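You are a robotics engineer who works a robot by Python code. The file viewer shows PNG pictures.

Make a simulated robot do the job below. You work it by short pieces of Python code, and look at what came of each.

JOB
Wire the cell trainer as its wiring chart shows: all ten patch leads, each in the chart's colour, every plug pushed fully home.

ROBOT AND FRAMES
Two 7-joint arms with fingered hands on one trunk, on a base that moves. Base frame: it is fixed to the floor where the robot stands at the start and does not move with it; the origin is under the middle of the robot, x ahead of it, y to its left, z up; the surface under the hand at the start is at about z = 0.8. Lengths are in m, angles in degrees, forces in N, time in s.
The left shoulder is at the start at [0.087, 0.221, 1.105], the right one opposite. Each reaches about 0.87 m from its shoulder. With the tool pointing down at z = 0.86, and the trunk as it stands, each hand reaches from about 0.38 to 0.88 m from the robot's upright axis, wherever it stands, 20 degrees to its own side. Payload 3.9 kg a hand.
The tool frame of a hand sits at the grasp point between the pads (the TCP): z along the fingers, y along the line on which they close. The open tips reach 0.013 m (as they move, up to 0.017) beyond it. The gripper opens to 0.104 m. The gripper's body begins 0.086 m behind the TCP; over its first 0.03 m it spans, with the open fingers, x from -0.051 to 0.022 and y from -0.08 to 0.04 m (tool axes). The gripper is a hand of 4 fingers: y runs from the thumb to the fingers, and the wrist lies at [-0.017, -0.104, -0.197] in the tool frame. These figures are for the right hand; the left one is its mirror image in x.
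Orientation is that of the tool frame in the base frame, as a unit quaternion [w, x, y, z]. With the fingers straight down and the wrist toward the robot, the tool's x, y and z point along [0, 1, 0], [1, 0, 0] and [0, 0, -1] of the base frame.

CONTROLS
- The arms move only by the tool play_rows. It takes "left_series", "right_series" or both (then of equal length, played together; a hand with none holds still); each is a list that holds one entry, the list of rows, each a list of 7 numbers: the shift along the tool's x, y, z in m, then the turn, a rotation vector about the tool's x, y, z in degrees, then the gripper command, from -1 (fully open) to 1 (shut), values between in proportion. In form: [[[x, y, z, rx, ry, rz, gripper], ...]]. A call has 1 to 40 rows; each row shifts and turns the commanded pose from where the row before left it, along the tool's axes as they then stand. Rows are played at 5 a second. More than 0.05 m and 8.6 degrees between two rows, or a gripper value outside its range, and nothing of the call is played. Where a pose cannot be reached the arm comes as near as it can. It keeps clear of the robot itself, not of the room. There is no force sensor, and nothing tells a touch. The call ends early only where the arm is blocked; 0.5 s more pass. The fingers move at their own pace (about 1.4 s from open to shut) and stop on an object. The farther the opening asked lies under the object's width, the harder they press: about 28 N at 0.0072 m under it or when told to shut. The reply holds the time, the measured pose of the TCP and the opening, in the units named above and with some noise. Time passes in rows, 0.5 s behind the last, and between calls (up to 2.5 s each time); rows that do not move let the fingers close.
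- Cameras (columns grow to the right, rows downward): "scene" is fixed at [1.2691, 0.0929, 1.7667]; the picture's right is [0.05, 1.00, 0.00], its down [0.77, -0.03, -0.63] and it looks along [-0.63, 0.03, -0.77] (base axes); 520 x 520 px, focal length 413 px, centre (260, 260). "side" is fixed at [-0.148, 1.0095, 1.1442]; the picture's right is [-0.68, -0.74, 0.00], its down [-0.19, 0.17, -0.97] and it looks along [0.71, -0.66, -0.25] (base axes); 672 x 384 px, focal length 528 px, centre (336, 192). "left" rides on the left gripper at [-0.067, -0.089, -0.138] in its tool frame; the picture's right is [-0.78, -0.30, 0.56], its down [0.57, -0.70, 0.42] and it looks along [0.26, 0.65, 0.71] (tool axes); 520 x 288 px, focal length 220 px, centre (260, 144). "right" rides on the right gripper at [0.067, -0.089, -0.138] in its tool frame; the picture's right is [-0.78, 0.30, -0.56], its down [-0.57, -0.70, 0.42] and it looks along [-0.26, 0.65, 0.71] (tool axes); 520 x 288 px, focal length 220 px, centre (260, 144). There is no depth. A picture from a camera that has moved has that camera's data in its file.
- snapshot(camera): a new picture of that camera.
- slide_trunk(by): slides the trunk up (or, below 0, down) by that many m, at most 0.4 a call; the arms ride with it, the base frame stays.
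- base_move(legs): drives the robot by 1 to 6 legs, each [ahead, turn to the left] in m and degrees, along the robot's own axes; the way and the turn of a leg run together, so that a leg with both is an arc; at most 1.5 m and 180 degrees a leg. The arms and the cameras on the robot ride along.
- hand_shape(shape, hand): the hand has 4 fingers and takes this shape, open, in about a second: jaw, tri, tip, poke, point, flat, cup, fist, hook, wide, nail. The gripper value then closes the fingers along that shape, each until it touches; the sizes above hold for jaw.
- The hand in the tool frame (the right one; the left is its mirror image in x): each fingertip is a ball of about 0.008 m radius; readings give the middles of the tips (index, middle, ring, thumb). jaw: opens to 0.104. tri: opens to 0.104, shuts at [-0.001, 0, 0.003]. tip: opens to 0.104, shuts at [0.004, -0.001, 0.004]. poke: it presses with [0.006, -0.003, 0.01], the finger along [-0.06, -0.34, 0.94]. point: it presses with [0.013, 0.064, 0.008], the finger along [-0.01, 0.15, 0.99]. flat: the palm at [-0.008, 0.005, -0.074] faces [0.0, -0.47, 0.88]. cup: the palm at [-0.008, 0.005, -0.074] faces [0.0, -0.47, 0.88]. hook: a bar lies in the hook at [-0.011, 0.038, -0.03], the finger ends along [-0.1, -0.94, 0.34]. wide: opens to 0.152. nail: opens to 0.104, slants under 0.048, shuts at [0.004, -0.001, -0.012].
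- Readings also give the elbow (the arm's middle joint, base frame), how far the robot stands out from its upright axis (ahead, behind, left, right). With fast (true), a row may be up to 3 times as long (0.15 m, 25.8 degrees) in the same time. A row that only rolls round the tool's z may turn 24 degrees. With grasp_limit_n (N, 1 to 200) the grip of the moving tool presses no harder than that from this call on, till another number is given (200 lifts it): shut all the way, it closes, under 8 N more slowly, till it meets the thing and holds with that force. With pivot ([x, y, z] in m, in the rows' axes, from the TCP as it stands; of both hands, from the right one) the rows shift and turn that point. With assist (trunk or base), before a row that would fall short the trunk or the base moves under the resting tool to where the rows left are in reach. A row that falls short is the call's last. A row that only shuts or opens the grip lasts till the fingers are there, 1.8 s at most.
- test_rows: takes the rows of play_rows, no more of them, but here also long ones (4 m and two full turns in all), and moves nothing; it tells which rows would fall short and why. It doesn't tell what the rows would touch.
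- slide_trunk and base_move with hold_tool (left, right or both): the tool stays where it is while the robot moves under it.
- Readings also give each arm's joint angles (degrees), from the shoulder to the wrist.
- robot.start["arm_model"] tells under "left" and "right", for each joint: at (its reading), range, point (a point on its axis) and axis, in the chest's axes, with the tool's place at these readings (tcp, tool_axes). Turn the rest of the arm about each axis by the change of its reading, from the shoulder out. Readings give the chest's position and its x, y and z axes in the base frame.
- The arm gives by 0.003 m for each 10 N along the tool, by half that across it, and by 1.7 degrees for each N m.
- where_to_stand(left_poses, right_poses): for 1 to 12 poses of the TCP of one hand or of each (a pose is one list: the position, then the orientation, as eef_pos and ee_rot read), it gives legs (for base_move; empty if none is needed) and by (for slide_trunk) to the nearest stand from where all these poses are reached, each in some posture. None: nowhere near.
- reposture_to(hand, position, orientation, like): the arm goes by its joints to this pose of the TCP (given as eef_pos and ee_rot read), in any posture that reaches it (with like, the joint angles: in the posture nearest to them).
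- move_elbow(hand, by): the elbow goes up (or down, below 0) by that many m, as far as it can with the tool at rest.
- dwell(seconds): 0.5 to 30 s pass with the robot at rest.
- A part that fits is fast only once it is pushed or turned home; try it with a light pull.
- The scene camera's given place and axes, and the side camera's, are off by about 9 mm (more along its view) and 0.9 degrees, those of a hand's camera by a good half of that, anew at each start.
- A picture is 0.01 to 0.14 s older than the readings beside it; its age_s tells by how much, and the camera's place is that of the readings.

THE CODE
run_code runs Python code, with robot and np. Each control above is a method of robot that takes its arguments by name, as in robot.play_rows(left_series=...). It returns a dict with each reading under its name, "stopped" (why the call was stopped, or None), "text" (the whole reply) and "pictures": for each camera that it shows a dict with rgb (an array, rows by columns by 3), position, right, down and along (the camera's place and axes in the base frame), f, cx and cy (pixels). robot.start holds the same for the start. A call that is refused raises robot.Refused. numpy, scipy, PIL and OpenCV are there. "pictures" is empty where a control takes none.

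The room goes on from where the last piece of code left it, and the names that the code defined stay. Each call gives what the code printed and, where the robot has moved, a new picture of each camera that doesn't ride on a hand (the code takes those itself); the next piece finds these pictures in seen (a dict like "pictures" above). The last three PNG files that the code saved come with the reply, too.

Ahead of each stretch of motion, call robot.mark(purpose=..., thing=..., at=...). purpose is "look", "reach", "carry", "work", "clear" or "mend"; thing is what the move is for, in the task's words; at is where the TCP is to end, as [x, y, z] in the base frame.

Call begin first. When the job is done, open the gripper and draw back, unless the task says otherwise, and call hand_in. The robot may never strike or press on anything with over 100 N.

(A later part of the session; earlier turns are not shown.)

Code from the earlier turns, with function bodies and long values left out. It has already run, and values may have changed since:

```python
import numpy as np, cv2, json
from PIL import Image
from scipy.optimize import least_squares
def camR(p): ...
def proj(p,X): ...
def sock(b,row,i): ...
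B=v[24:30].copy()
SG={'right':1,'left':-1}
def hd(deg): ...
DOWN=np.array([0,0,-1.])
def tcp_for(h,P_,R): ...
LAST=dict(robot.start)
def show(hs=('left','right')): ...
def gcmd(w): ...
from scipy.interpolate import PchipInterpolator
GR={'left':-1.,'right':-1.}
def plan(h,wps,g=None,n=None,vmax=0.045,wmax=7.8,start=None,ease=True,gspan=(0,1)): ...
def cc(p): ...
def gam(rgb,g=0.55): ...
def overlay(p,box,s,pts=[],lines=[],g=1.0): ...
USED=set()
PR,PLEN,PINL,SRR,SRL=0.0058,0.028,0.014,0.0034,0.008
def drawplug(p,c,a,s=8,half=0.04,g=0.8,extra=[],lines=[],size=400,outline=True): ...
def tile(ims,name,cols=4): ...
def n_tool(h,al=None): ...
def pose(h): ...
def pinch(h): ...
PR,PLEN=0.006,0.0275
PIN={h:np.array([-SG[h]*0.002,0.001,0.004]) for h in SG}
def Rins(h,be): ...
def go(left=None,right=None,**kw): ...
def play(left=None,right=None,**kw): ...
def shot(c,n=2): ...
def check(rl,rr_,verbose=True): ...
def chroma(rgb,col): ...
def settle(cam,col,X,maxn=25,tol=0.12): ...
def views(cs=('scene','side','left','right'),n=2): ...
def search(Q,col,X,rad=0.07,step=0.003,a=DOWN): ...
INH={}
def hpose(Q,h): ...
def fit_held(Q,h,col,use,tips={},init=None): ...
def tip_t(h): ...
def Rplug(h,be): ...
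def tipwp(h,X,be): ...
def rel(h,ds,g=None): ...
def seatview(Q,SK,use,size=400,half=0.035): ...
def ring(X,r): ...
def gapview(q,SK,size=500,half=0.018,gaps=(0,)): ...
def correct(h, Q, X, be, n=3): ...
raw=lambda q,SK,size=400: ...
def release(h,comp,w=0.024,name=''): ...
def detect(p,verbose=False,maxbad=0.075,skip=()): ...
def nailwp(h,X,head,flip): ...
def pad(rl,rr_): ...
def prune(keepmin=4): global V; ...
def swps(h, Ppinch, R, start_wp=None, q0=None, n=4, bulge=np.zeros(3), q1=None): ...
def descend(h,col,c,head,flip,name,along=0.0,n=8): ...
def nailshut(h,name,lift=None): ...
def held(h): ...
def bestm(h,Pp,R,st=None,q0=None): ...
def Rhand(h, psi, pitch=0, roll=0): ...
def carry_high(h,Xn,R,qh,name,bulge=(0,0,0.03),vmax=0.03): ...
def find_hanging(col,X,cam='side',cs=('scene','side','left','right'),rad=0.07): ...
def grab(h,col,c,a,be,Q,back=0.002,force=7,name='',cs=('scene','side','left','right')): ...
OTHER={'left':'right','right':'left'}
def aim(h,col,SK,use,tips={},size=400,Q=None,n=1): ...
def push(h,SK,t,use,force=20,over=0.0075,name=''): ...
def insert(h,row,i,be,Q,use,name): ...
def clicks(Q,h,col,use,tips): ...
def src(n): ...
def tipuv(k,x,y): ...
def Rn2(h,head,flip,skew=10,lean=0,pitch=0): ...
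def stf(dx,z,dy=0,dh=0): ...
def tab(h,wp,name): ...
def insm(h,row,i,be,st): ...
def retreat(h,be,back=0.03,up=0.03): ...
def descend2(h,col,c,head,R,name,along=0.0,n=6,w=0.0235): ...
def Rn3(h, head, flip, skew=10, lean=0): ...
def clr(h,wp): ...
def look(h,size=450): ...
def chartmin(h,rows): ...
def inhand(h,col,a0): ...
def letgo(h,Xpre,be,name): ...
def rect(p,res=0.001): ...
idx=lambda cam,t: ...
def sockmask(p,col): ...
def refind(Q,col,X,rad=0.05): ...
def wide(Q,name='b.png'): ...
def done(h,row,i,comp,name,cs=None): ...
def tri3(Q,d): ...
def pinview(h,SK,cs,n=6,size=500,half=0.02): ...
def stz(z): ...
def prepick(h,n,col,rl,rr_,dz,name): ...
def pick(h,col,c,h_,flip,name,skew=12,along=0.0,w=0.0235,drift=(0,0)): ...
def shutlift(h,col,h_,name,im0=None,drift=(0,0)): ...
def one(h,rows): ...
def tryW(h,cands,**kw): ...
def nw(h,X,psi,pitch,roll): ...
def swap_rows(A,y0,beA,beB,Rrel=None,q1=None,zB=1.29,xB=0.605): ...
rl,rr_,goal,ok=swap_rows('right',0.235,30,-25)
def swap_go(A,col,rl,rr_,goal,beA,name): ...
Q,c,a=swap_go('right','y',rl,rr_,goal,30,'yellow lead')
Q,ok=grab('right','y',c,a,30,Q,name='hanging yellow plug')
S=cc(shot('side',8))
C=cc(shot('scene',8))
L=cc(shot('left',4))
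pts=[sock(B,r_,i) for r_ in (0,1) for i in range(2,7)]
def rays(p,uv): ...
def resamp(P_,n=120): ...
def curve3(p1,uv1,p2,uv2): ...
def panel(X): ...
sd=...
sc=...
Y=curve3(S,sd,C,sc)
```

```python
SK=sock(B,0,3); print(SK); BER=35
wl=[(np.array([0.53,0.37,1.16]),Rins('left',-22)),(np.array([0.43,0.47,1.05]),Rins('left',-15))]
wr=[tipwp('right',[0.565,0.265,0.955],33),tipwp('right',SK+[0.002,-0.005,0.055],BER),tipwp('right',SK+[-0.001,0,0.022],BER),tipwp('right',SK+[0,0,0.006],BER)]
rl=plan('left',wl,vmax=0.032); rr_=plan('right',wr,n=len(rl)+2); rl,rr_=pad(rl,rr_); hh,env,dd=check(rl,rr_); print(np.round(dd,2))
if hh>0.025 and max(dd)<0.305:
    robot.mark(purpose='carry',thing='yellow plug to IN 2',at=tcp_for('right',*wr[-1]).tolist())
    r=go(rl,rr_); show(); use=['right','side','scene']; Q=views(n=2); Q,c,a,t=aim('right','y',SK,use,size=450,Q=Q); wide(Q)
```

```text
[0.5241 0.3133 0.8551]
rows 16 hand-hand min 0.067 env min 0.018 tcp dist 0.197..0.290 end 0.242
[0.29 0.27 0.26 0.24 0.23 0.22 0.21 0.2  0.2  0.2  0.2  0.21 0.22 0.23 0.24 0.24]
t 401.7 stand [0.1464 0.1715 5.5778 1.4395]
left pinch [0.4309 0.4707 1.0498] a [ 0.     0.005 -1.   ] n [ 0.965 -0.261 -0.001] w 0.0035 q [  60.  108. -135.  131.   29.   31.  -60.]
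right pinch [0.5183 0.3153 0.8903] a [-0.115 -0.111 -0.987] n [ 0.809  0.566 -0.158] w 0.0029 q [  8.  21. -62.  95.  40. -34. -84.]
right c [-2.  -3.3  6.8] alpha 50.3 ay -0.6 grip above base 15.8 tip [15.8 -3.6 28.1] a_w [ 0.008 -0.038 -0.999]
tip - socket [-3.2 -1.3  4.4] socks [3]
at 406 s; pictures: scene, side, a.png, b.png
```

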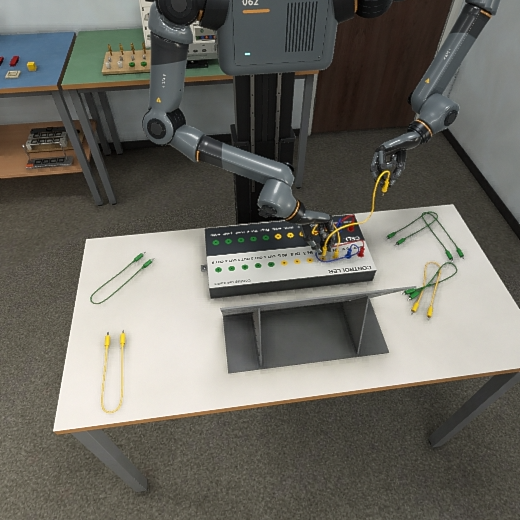

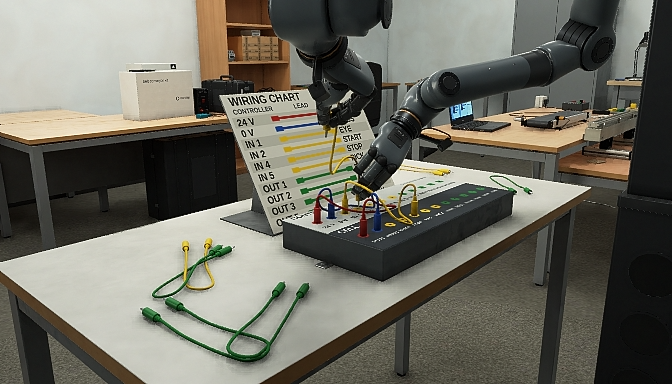

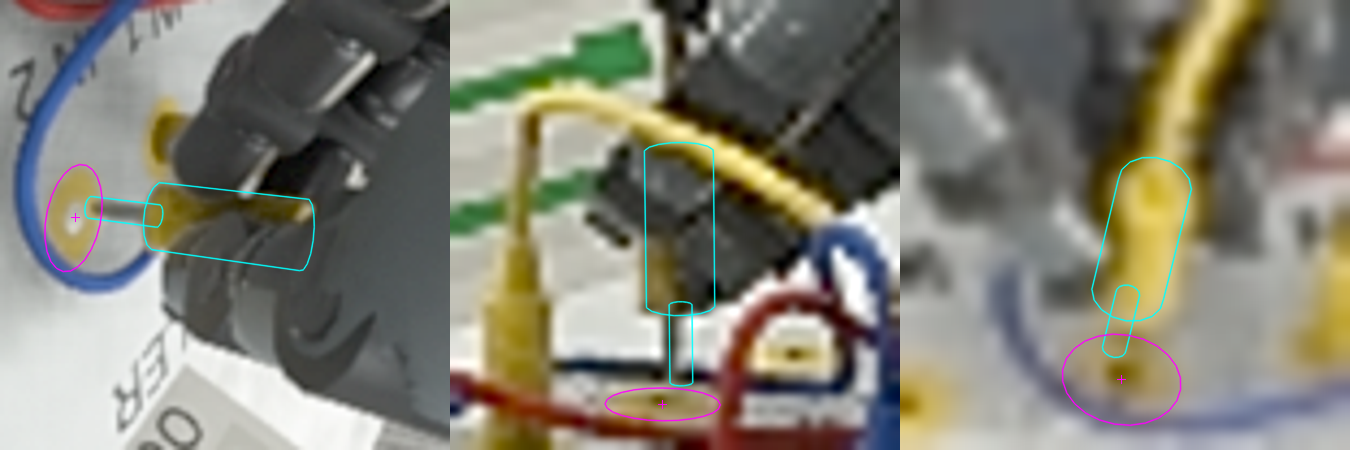

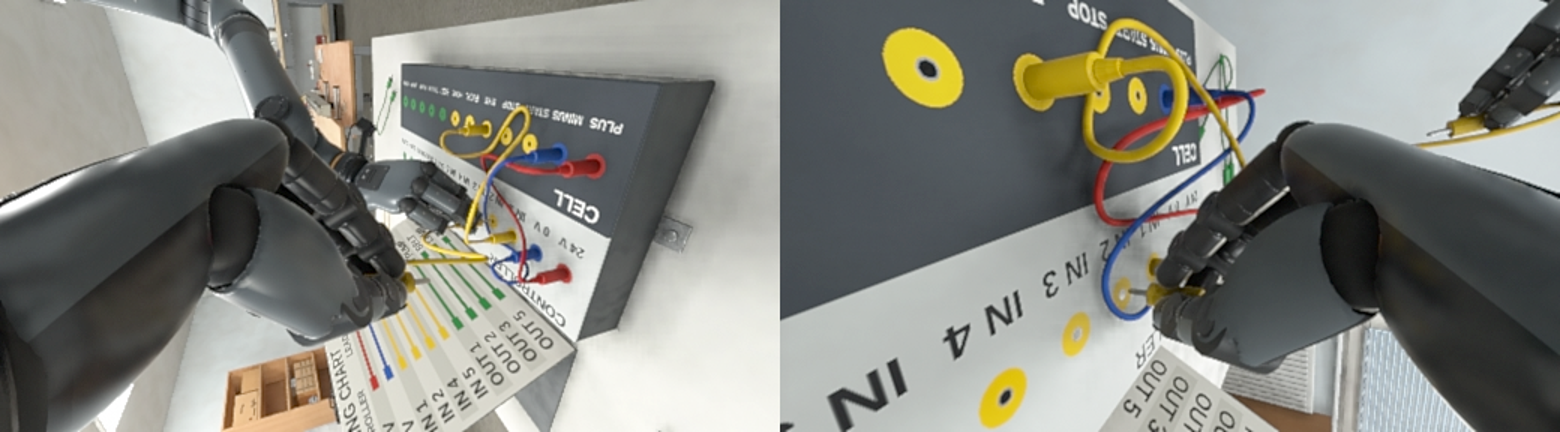

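```python
def tipfit(h,col,Q,d,use=None):
    tips={k:tipuv(k,*uv) for k,uv in d.items()}; c,a=fit_held(Q,h,col,use or list(d),tips=tips,init=INH[h]); t=c+a*(PLEN/2+PINL)
    so=least_squares(lambda X:np.concatenate([(proj(Q[k],X)-uv) for k,uv in tips.items()]),t)
    print('tip - socket',((t-SK)*1000).round(1),'by tips alone',((so.x-SK)*1000).round(1),so.fun.round(2))
    tile([drawplug(Q[k],c,a,half=0.03,g=0.5,size=350,extra=[SK]) for k in (use or d)],'b.png'); return c,a,t
c,a,t=tipfit('right','y',Q,{'right':(90,207),'side':(668,384)},use=['right','side','scene'])
r=go(right=correct('right',Q,SK+[0,0,0.003],BER,n=2))
Q=pinview('right',SK,('right','side','scene'),n=4)
```

```text
right c [-2.  -2.9  7.7] alpha 51.9 ay 0.2 grip above base 16.6 tip [15.1 -2.8 29.5] a_w [ 0.025 -0.01  -1.   ]
tip - socket [-2.5  0.1  3.7] by tips alone [-2.4  0.4  3.4] [0.17 0.12 0.28 0.42]
at 409 s; pictures: scene, side, b.png, a.png
```

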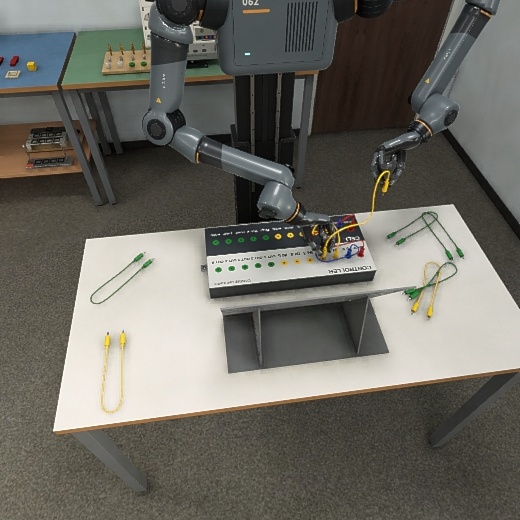

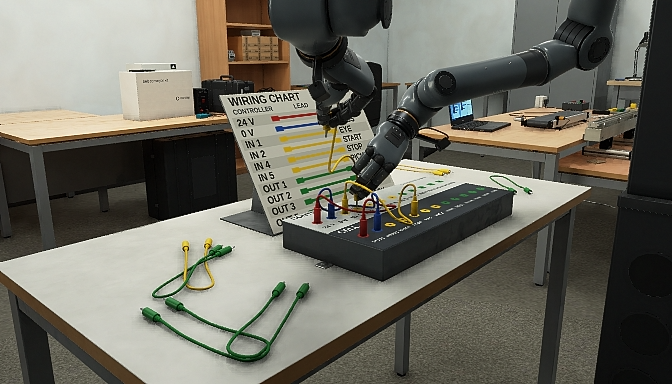

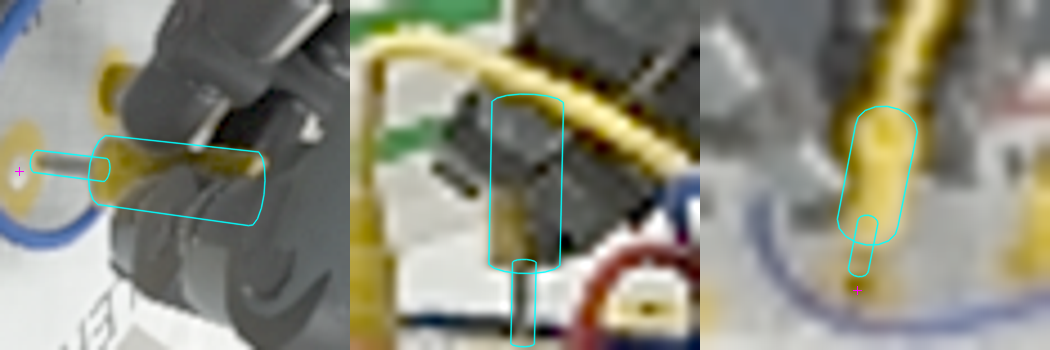

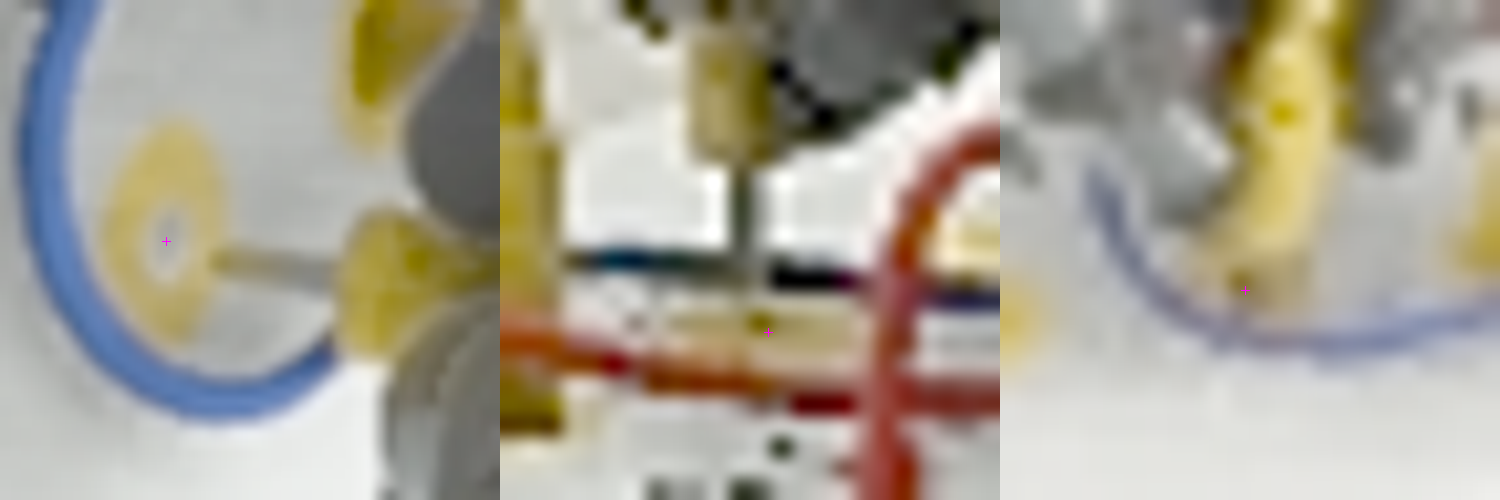

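```python
c,a,t=tipfit('right','y',Q,{'right':(210,259),'side':(742,298)},use=['right','side','scene'])
push.i=3
Q,comp=push('right',SK,t,['right','side','scene'],name='yellow plug into IN 2'); print(comp)
```

```text
right c [-2.  -2.9  8. ] alpha 52.7 ay 1.0 grip above base 16.8 tip [14.8 -2.4 30.1] a_w [ 0.     0.017 -1.   ]
tip - socket [1.7 1.2 3.2] by tips alone [1.8 1.5 2.9] [0.07 0.04 0.11 0.16]
finger shift 0.0
right c [-2.2 -3.6  6.3] alpha 52.7 ay -1.6 grip above base 15.4 tip [14.6 -4.4 28.4] a_w [ 0.03  -0.02  -0.999]
entered [-1.3 -2.3 -2.7]
[[0.0069, 0.0009, 0.0021], [-0.0107, 0.0074, 0.0049], [-0.0003, -0.0129, 0.0015]]
moved [ -0.   -2.  -12.6] of 0.0165
0.0038509904900575903
at 412 s; pictures: scene, side, b.png, a.png
```

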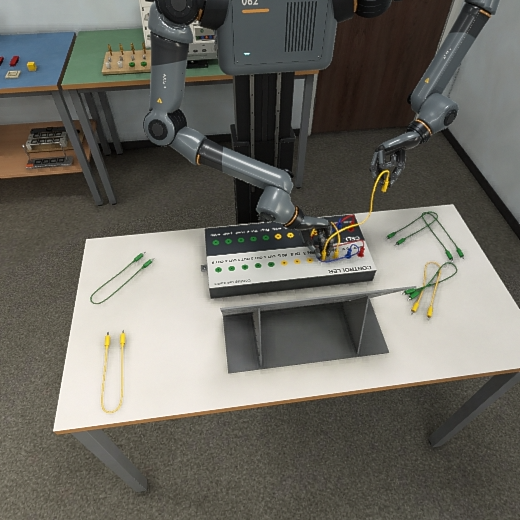

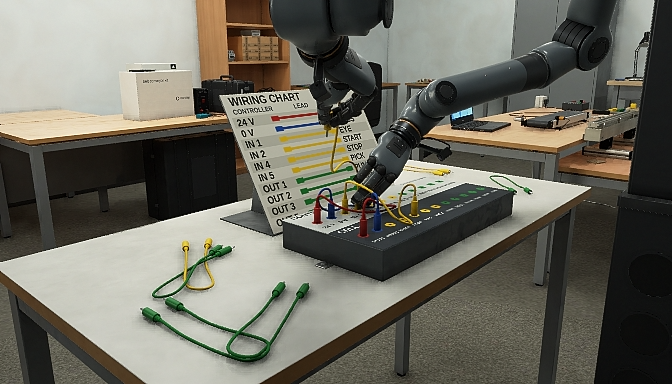

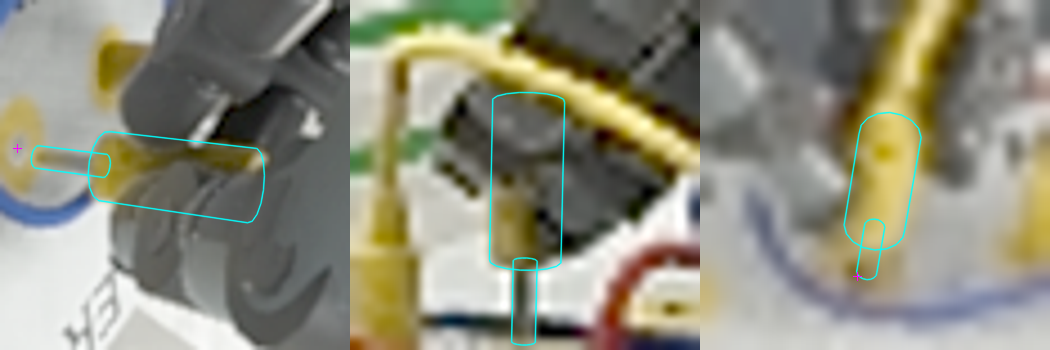

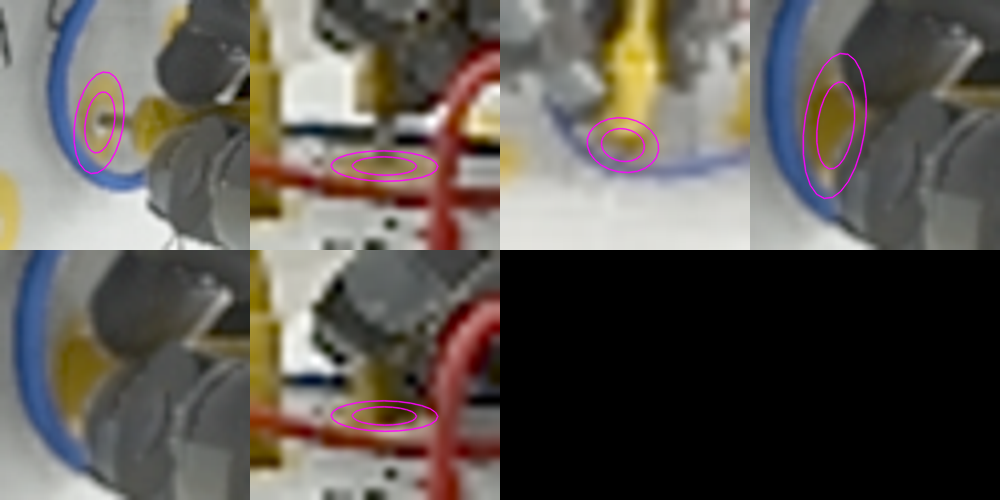

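```python
Q=done('right',0,3,comp,'yellow plug in IN 2')
```

```text
rose [1.6 1.4 0.7] 0.0273
at 414 s; pictures: scene, side, a.png
```

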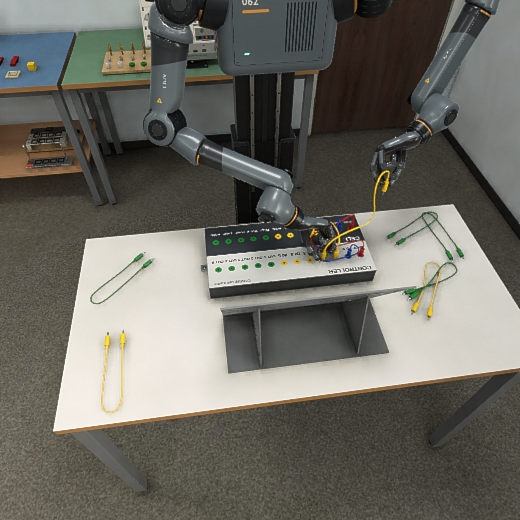

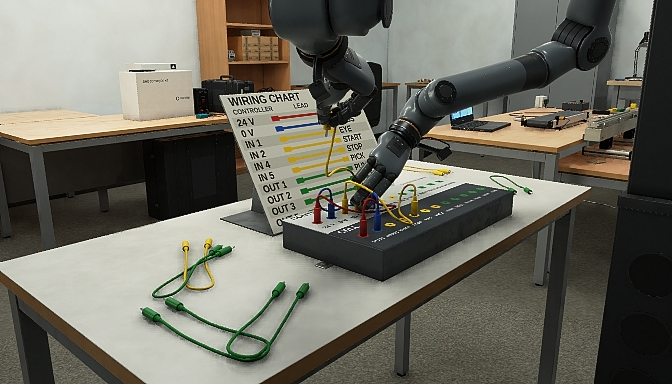

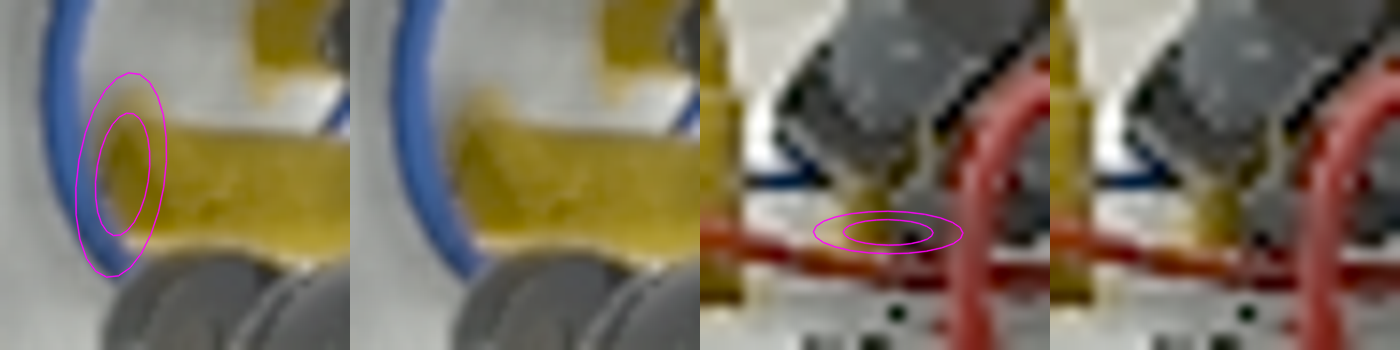

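```python
SK=sock(B,1,2); print(SK); BEL=8
wr=retreat('right',35)+[(np.array([0.52,0.21,1.03]),Rins('right',38)),(np.array([0.55,0.13,1.02]),Rins('right',52))]
wl=[tipwp('left',[0.385,0.425,0.965],-5),tipwp('left',SK+[-0.022,0.004,0.07],BEL),tipwp('left',SK+[-0.006,-0.012,0.03],BEL),tipwp('left',SK+[-0.001,-0.008,0.009],BEL),tipwp('left',SK+[0,0,0.005],BEL)]
rr_=plan('right',wr,vmax=0.032); rl=[[0,0,0,0,0,0,1.0]]*4+plan('left',wl,vmax=0.018); rl,rr_=pad(rl,rr_); hh,env,dd=check(rl,rr_)
robot.mark(purpose='carry',thing='yellow plug to START (right hand draws back)',at=tcp_for('left',*wl[-1]).tolist())
if hh>0.025:
    r=go(rl,rr_); show(); Q=pinview('left',SK,('left','right','side','scene'),n=3,size=400,half=0.028); wide(Q)
```

```text
[0.4157 0.3416 0.8551]
rows 21 hand-hand min 0.088 env min 0.009 tcp dist 0.218..0.320 end 0.284
t 418.6 stand [0.1461 0.1709 5.5778 1.441 ]
left pinch [0.4151 0.3356 0.8901] a [-0.032 -0.022 -0.999] n [ 0.99   0.14  -0.035] w 0.0034 q [  32.   62. -110.  121.  118.   45. -128.]
right pinch [0.5511 0.1303 1.0183] a [ 0.    -0.002 -1.   ] n [ 0.616  0.788 -0.001] w 0.0243 q [  11.   63.  -46.  121.  104.  -42. -131.]
at 419 s; pictures: scene, side, a.png, b.png
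```

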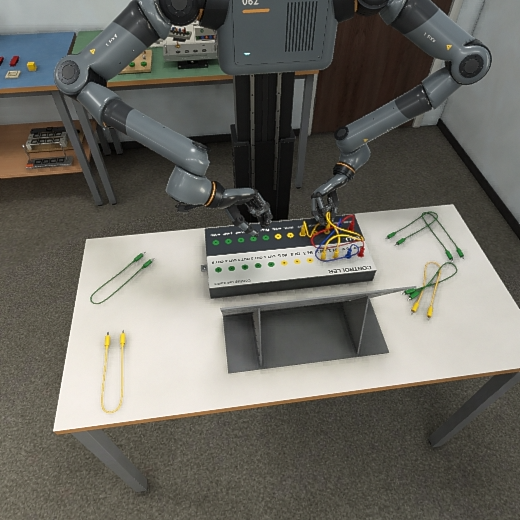

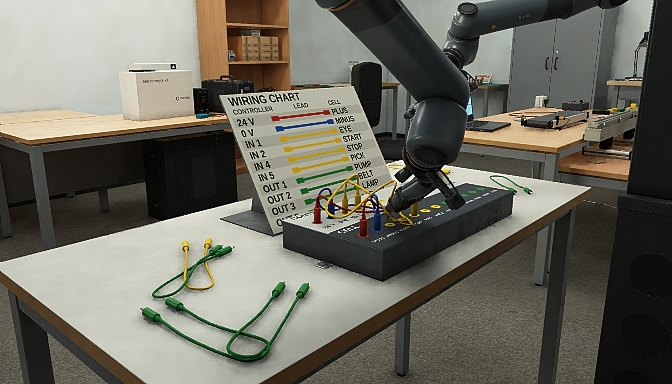

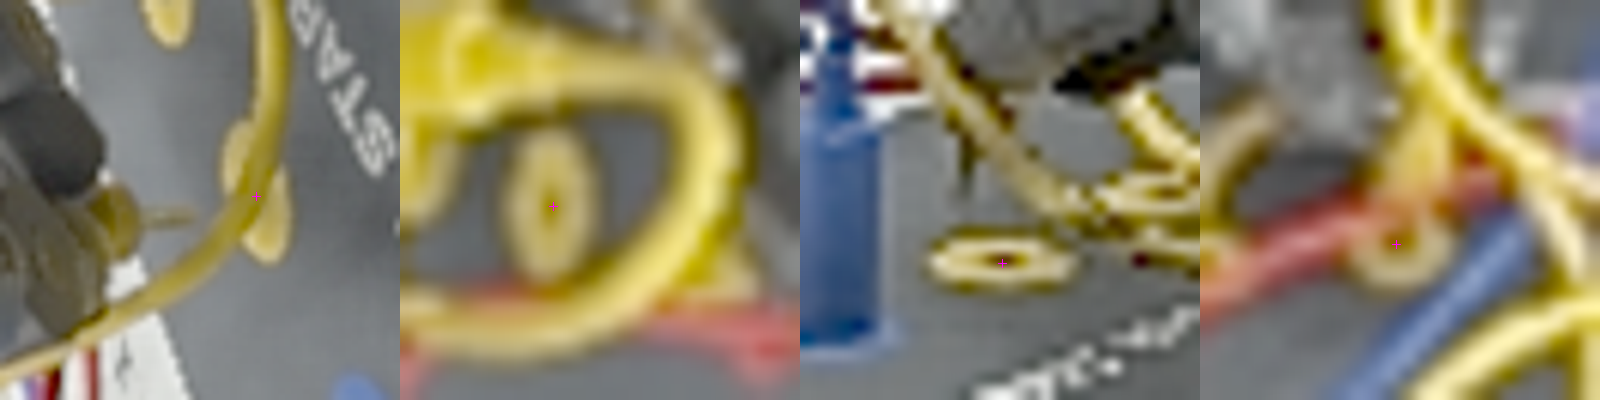

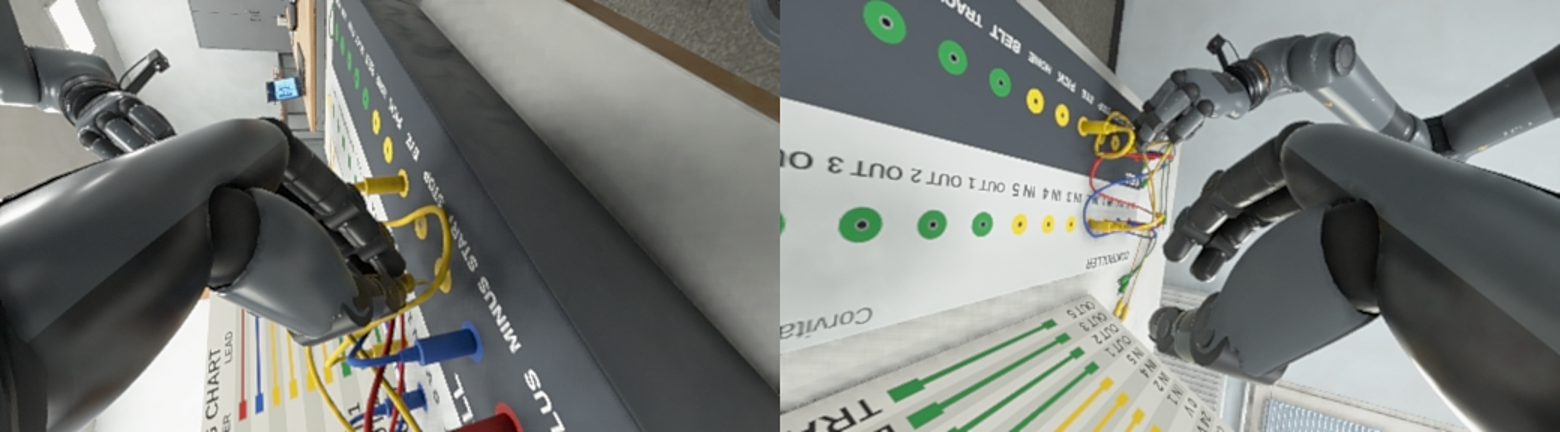

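```python
print(LAST['left_fingertips'])
c,a,t=tipfit('left','y',Q,{'left':(196,216),'side':(966,197)},use=['left','side'])
tile([drawplug(Q[k],c,a,half=0.035,g=0.5,size=400,extra=[SK]) for k in Q],'b.png')
```

```text
[[-0.0072, 0.0019, 0.0018], [0.0109, 0.009, 0.0038], [0.0296, -0.0053, -0.0642], [-0.0001, -0.0105, 0.0015]]
left c [ 2.4 -3.3  6.4] alpha 60.1 ay 4.5 grip above base 16.5 tip [-11.4  -1.1  30.4] a_w [ 0.287 -0.055 -0.956]
tip - socket [ 8.4 -2.1  6. ] by tips alone [ 8.1 -1.9  6.2] [-0.19  0.05  0.09  0.39]
at 419 s; pictures: b.png
```

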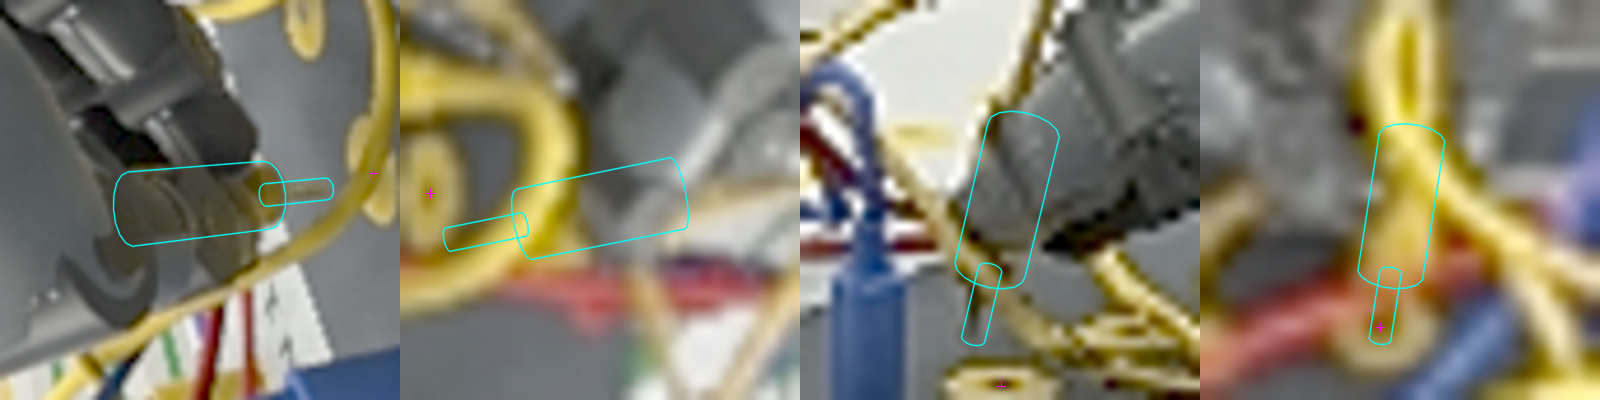

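```python
rows=correct('left',Q,SK+[0,0,0.004],BEL,n=4); check(rows,None)
r=go(left=rows); print(LAST['left_fingertips'])
Q=pinview('left',SK,('left','side','right'),n=4,half=0.022)
```

```text
rows 4 hand-hand min 0.140 env min 0.016 tcp dist 0.282..0.282 end 0.282
[[-0.0072, 0.0019, 0.0018], [0.0109, 0.009, 0.0038], [0.0296, -0.0053, -0.0642], [-0.0007, -0.0105, 0.0025]]
at 420 s; pictures: scene, side, a.png
```

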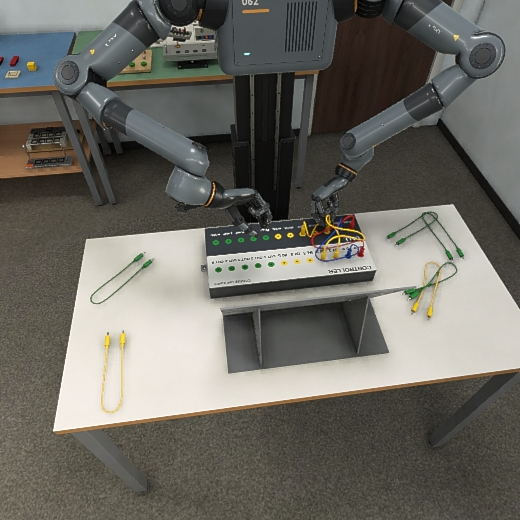

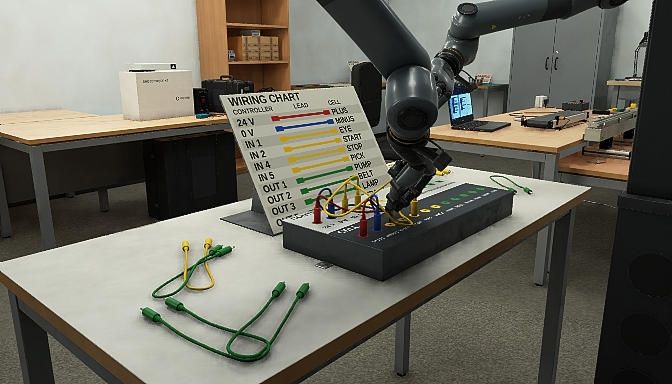

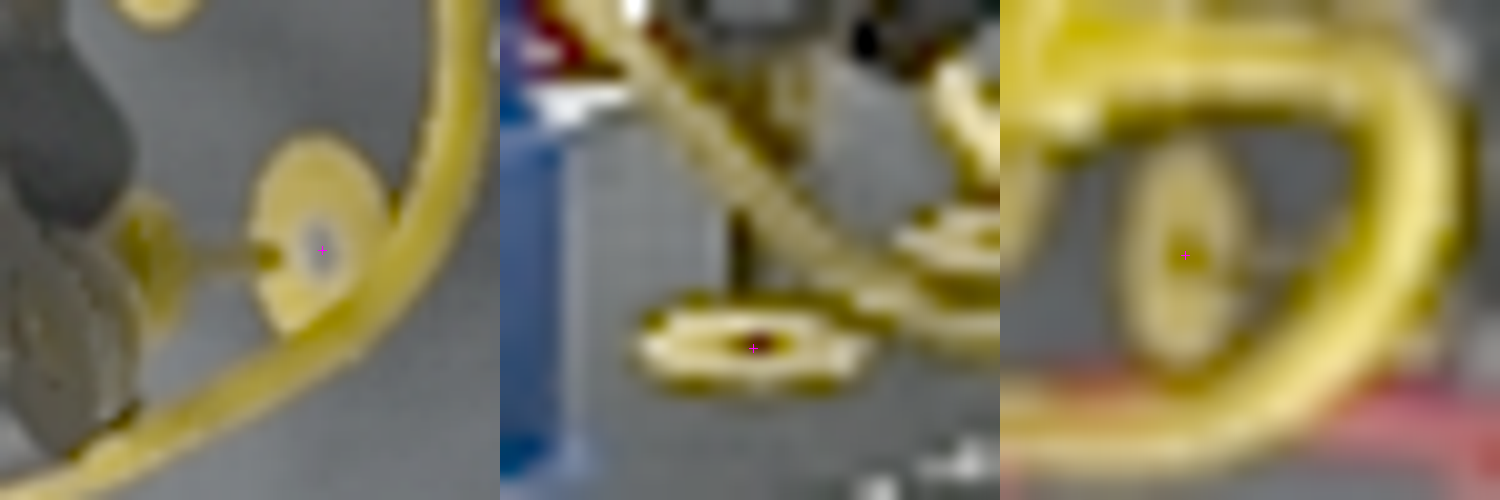

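```python
c,a,t=tipfit('left','y',Q,{'left':(283,257),'side':(739,297),'right':(1228,280)},use=['left','side','right'])
push.i=2
if a[2]<-0.995:
    Q,comp=push('left',SK,t,['left','side'],name='yellow plug into START'); print(comp)
```

```text
left c [ 3.  -2.1  8.3] alpha 60.8 ay 3.9 grip above base 17.6 tip [-10.5  -0.3  32.5] a_w [ 0.011  0.012 -1.   ]
tip - socket [ 1.2 -0.   3.8] by tips alone [ 1.2 -0.   3.9] [-0.27  0.32  0.25  0.21 -0.3  -0.45]
finger shift 0.0
left c [-2.6 -2.6 12.8] alpha 63.7 ay -1.9 grip above base 24.5 tip [-14.9  -3.5  37.6] a_w [ 0.053  0.117 -0.992]
entered [ 0.2  3.4 -7.9]
[[-0.007, 0.0004, 0.0021], [0.0111, 0.0086, 0.0037], [0.0003, -0.0083, 0.001]]
moved [ -3.2  -0.2 -16.8] of 0.0165
-0.0002572220908481776
at 423 s; pictures: scene, side, b.png, a.png
```

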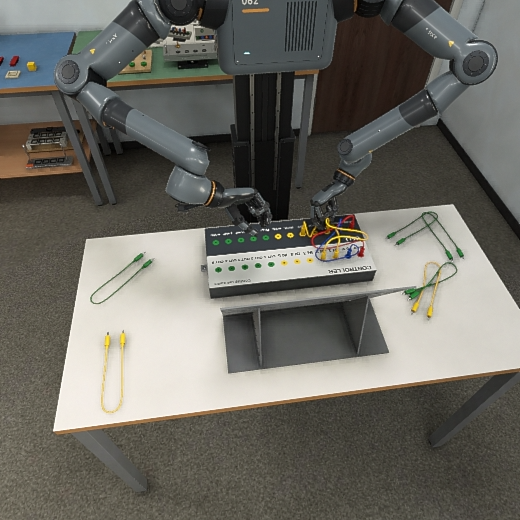

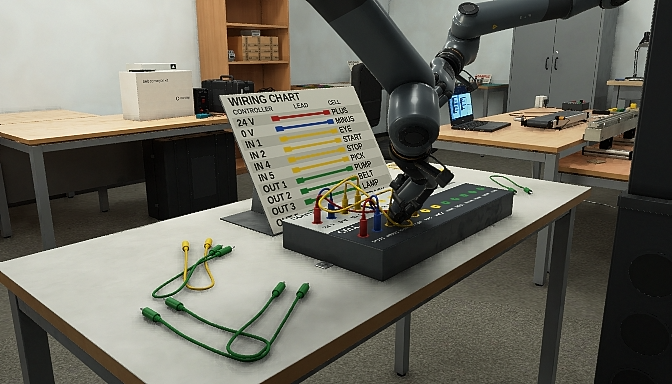

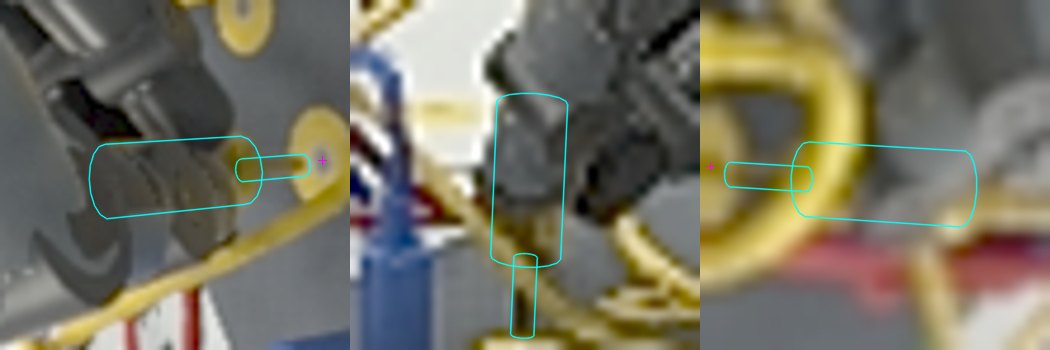

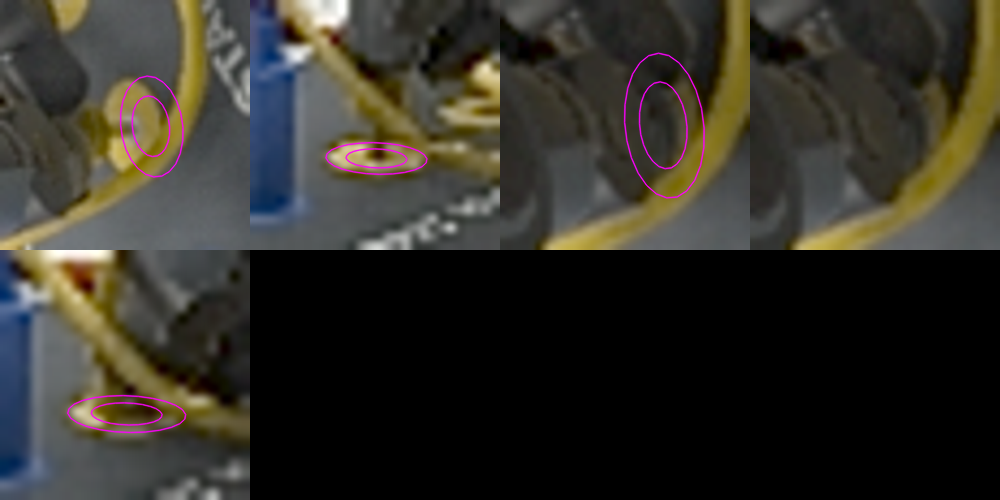

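```python
Q=views(n=6); print(LAST['left_width'],pinch('left')-SK,[Q[k]['src'].get('d') for k in SG],[len(Q[k]['src']['socks']) for k in SG])
tile([drawplug(Q[k],SK+[0,0,0.015],DOWN,half=0.03,size=600,g=0.45,outline=False,lines=[ring(SK,0.01),ring(SK+[0,0,PLEN],PR)]) for k in Q],'a.png',2)
```

```text
0.0019 [-0.0044 -0.0044  0.0125] [array([-0.0009,  0.0008, -0.0006,  0.0006,  0.0003,  0.0007]), array([-0.0011, -0.0003, -0.0005, -0.0004,  0.0004, -0.0001])] [10, 6]
at 423 s; pictures: a.png
```

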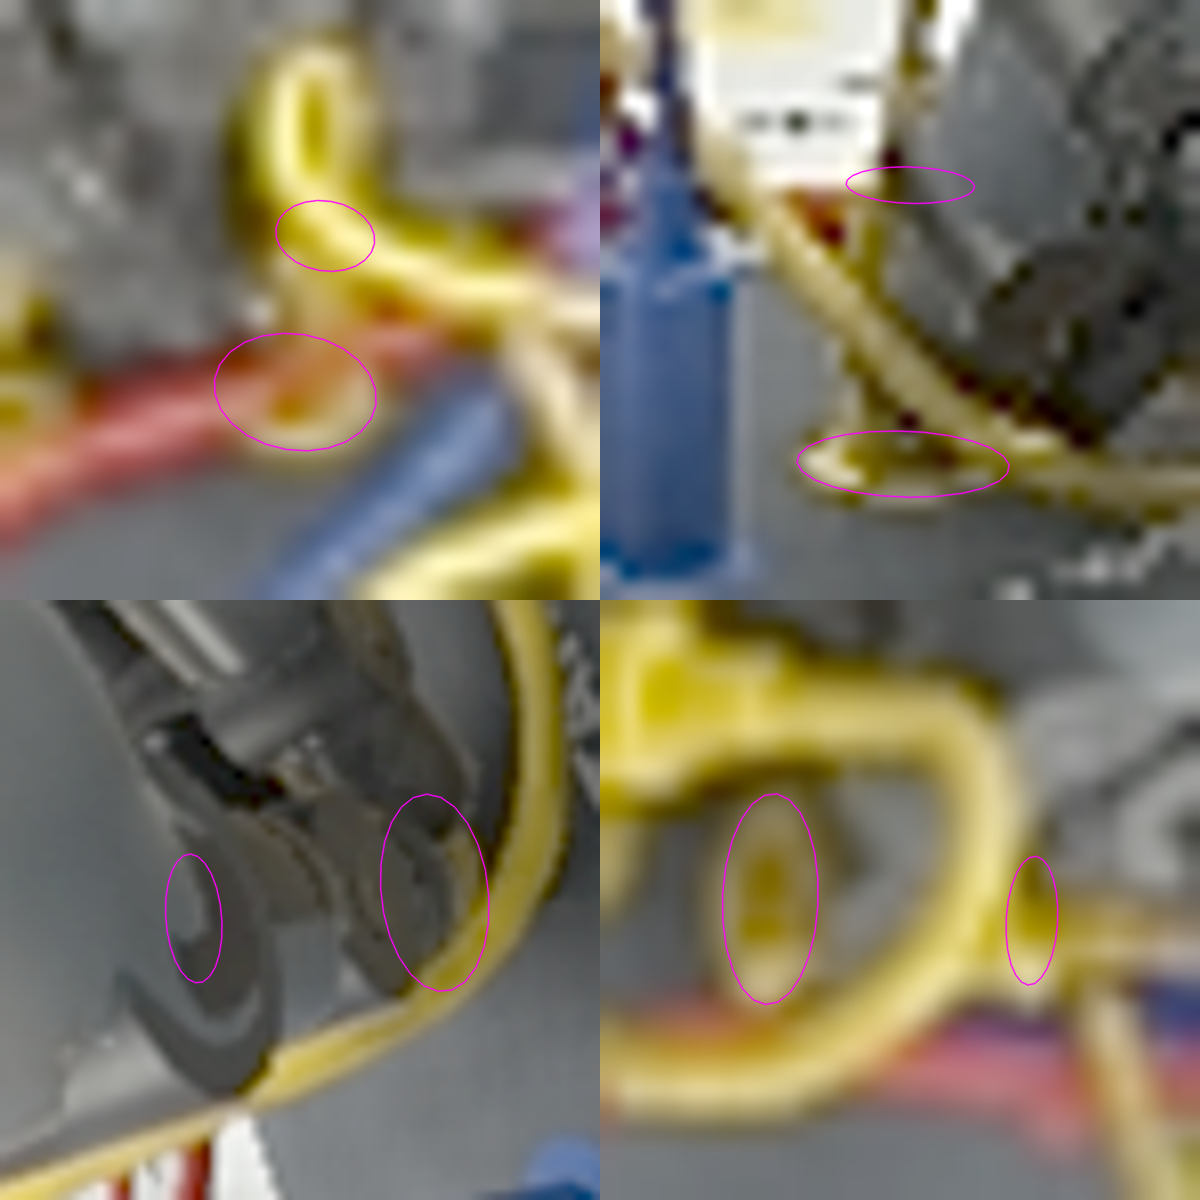

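```python
robot.mark(purpose='work',thing='yellow plug in START: check its seat',at=pose('left')[0].tolist())
r=play(left=[[0,0,0,0,0,0,gcmd(0.024)]]); USED.add((1,2))
Q=views(('left','side','right'),n=6); print(pinch('left')-SK)
tile([drawplug(Q[k],SK+[0,0,0.013],DOWN,half=0.025,size=500,g=0.45,outline=False,lines=L_) for L_ in ([ring(SK,0.01),ring(SK,PR),ring(SK+[0,0,PLEN],PR)],[]) for k in Q],'a.png',3)
```

```text
[-0.003  -0.0019  0.0146]
at 424 s; pictures: scene, side, a.png
```

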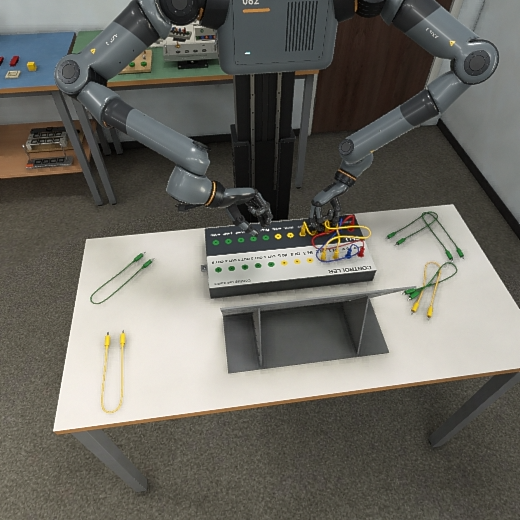

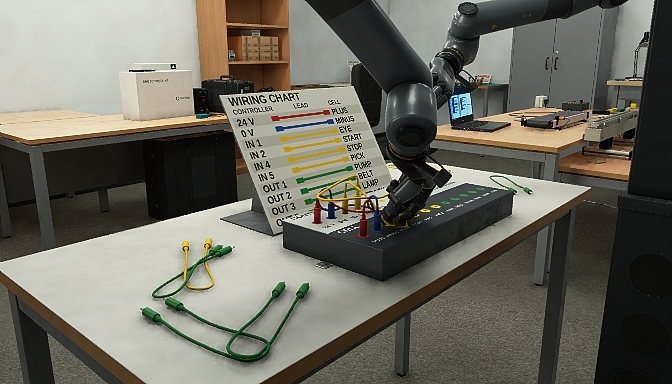

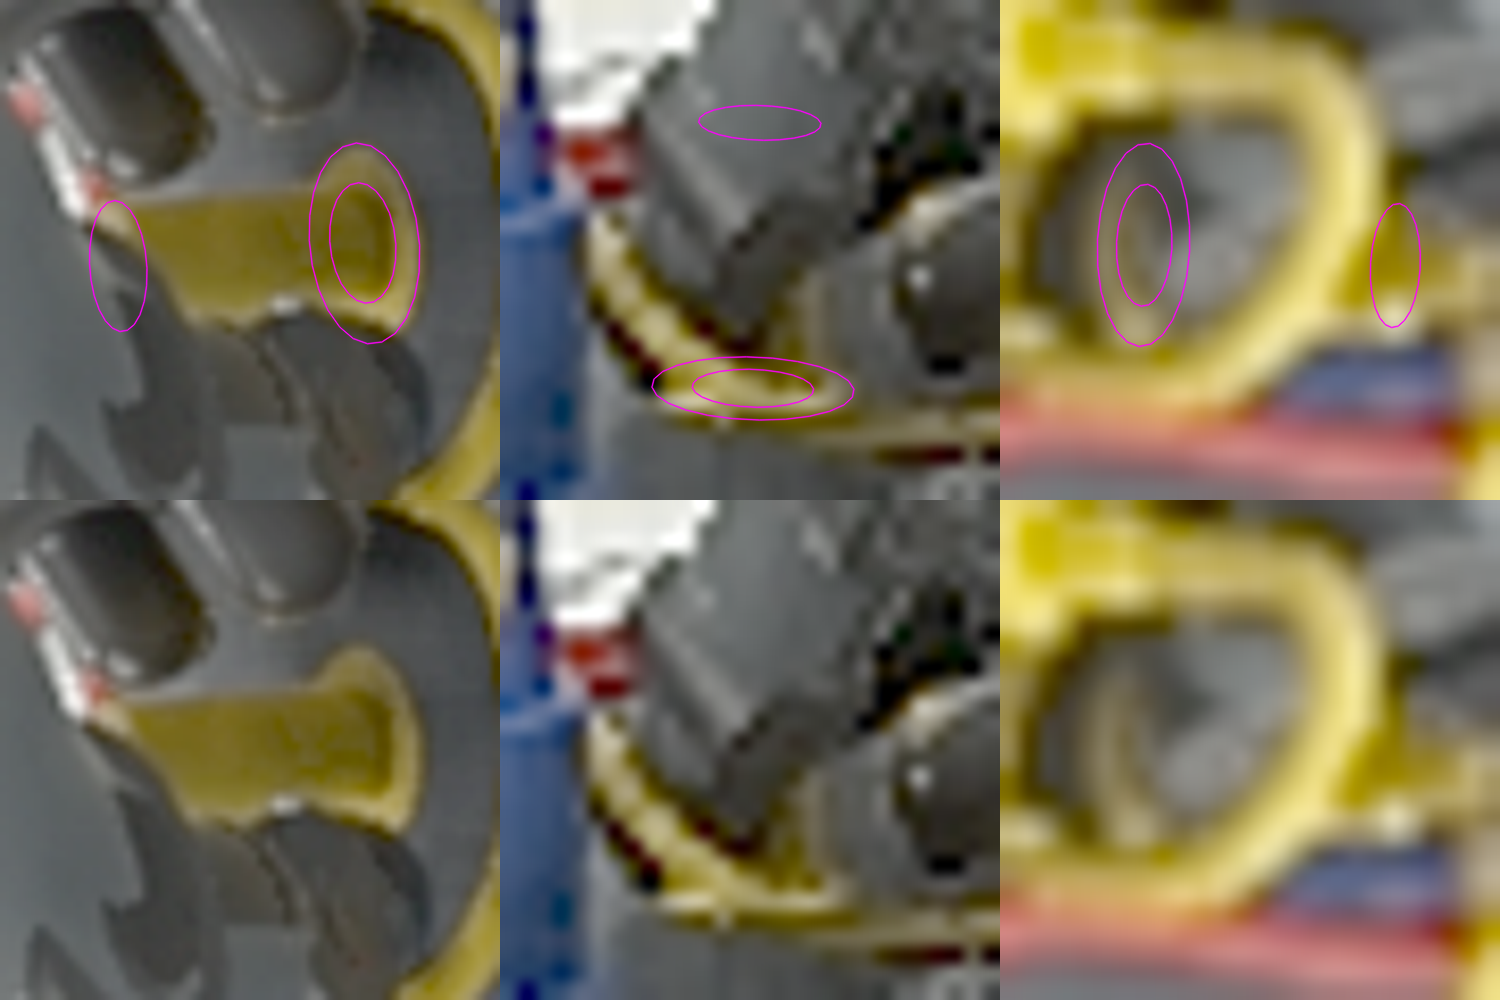

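```python
def repress(h,SK,Q,name,press=0.0065,height=0.0175):
    tp,R=hpose(Q,h); nn=R@n_tool(h); nn[2]=0; nn/=np.linalg.norm(nn)
    e=R.T@(SK+[0,0,height]+nn*0.0008-tp)-PIN[h]-[0,-0.002,0]; print('shift',(R@e*1000).round(1))
    robot.mark(purpose='work',thing=name,at=(tp+R@e).tolist())
    play(**{h:[[float(x) for x in np.r_[e,0,0,0,GR[h]]]]+[[0,0,0,0,0,0,1.0]]*2},grasp_limit_n=20); z1=pose(h)[0]; print(np.array(LAST[h+'_fingertips'])[[0,1,3]].tolist())
    play(**{h:rel(h,[[0,0,-press/3]]*3)}); mv=pose(h)[0]-z1; print('moved',(mv*1000).round(1),np.array(LAST[h+'_fingertips'])[[0,1,3]].tolist())
    return press+mv[2]
comp=repress('left',SK,Q,'yellow plug in START')
Q=done('left',1,2,comp,'yellow plug in START',cs=('left',))
```

```text
shift [ 4.9 -0.8  4.8]
[[-0.0082, 0.0113, 0.0034], [0.0112, 0.0106, 0.0045], [-0.0006, -0.0174, 0.0031]]
moved [-1.4 -3.2 -0.8] [[-0.0065, 0.0033, 0.0043], [0.0101, 0.0033, 0.0037], [0.0007, -0.0163, 0.0026]]
rose [0.2 2.7 0.7] 0.0261
at 430 s; pictures: scene, side, a.png
```

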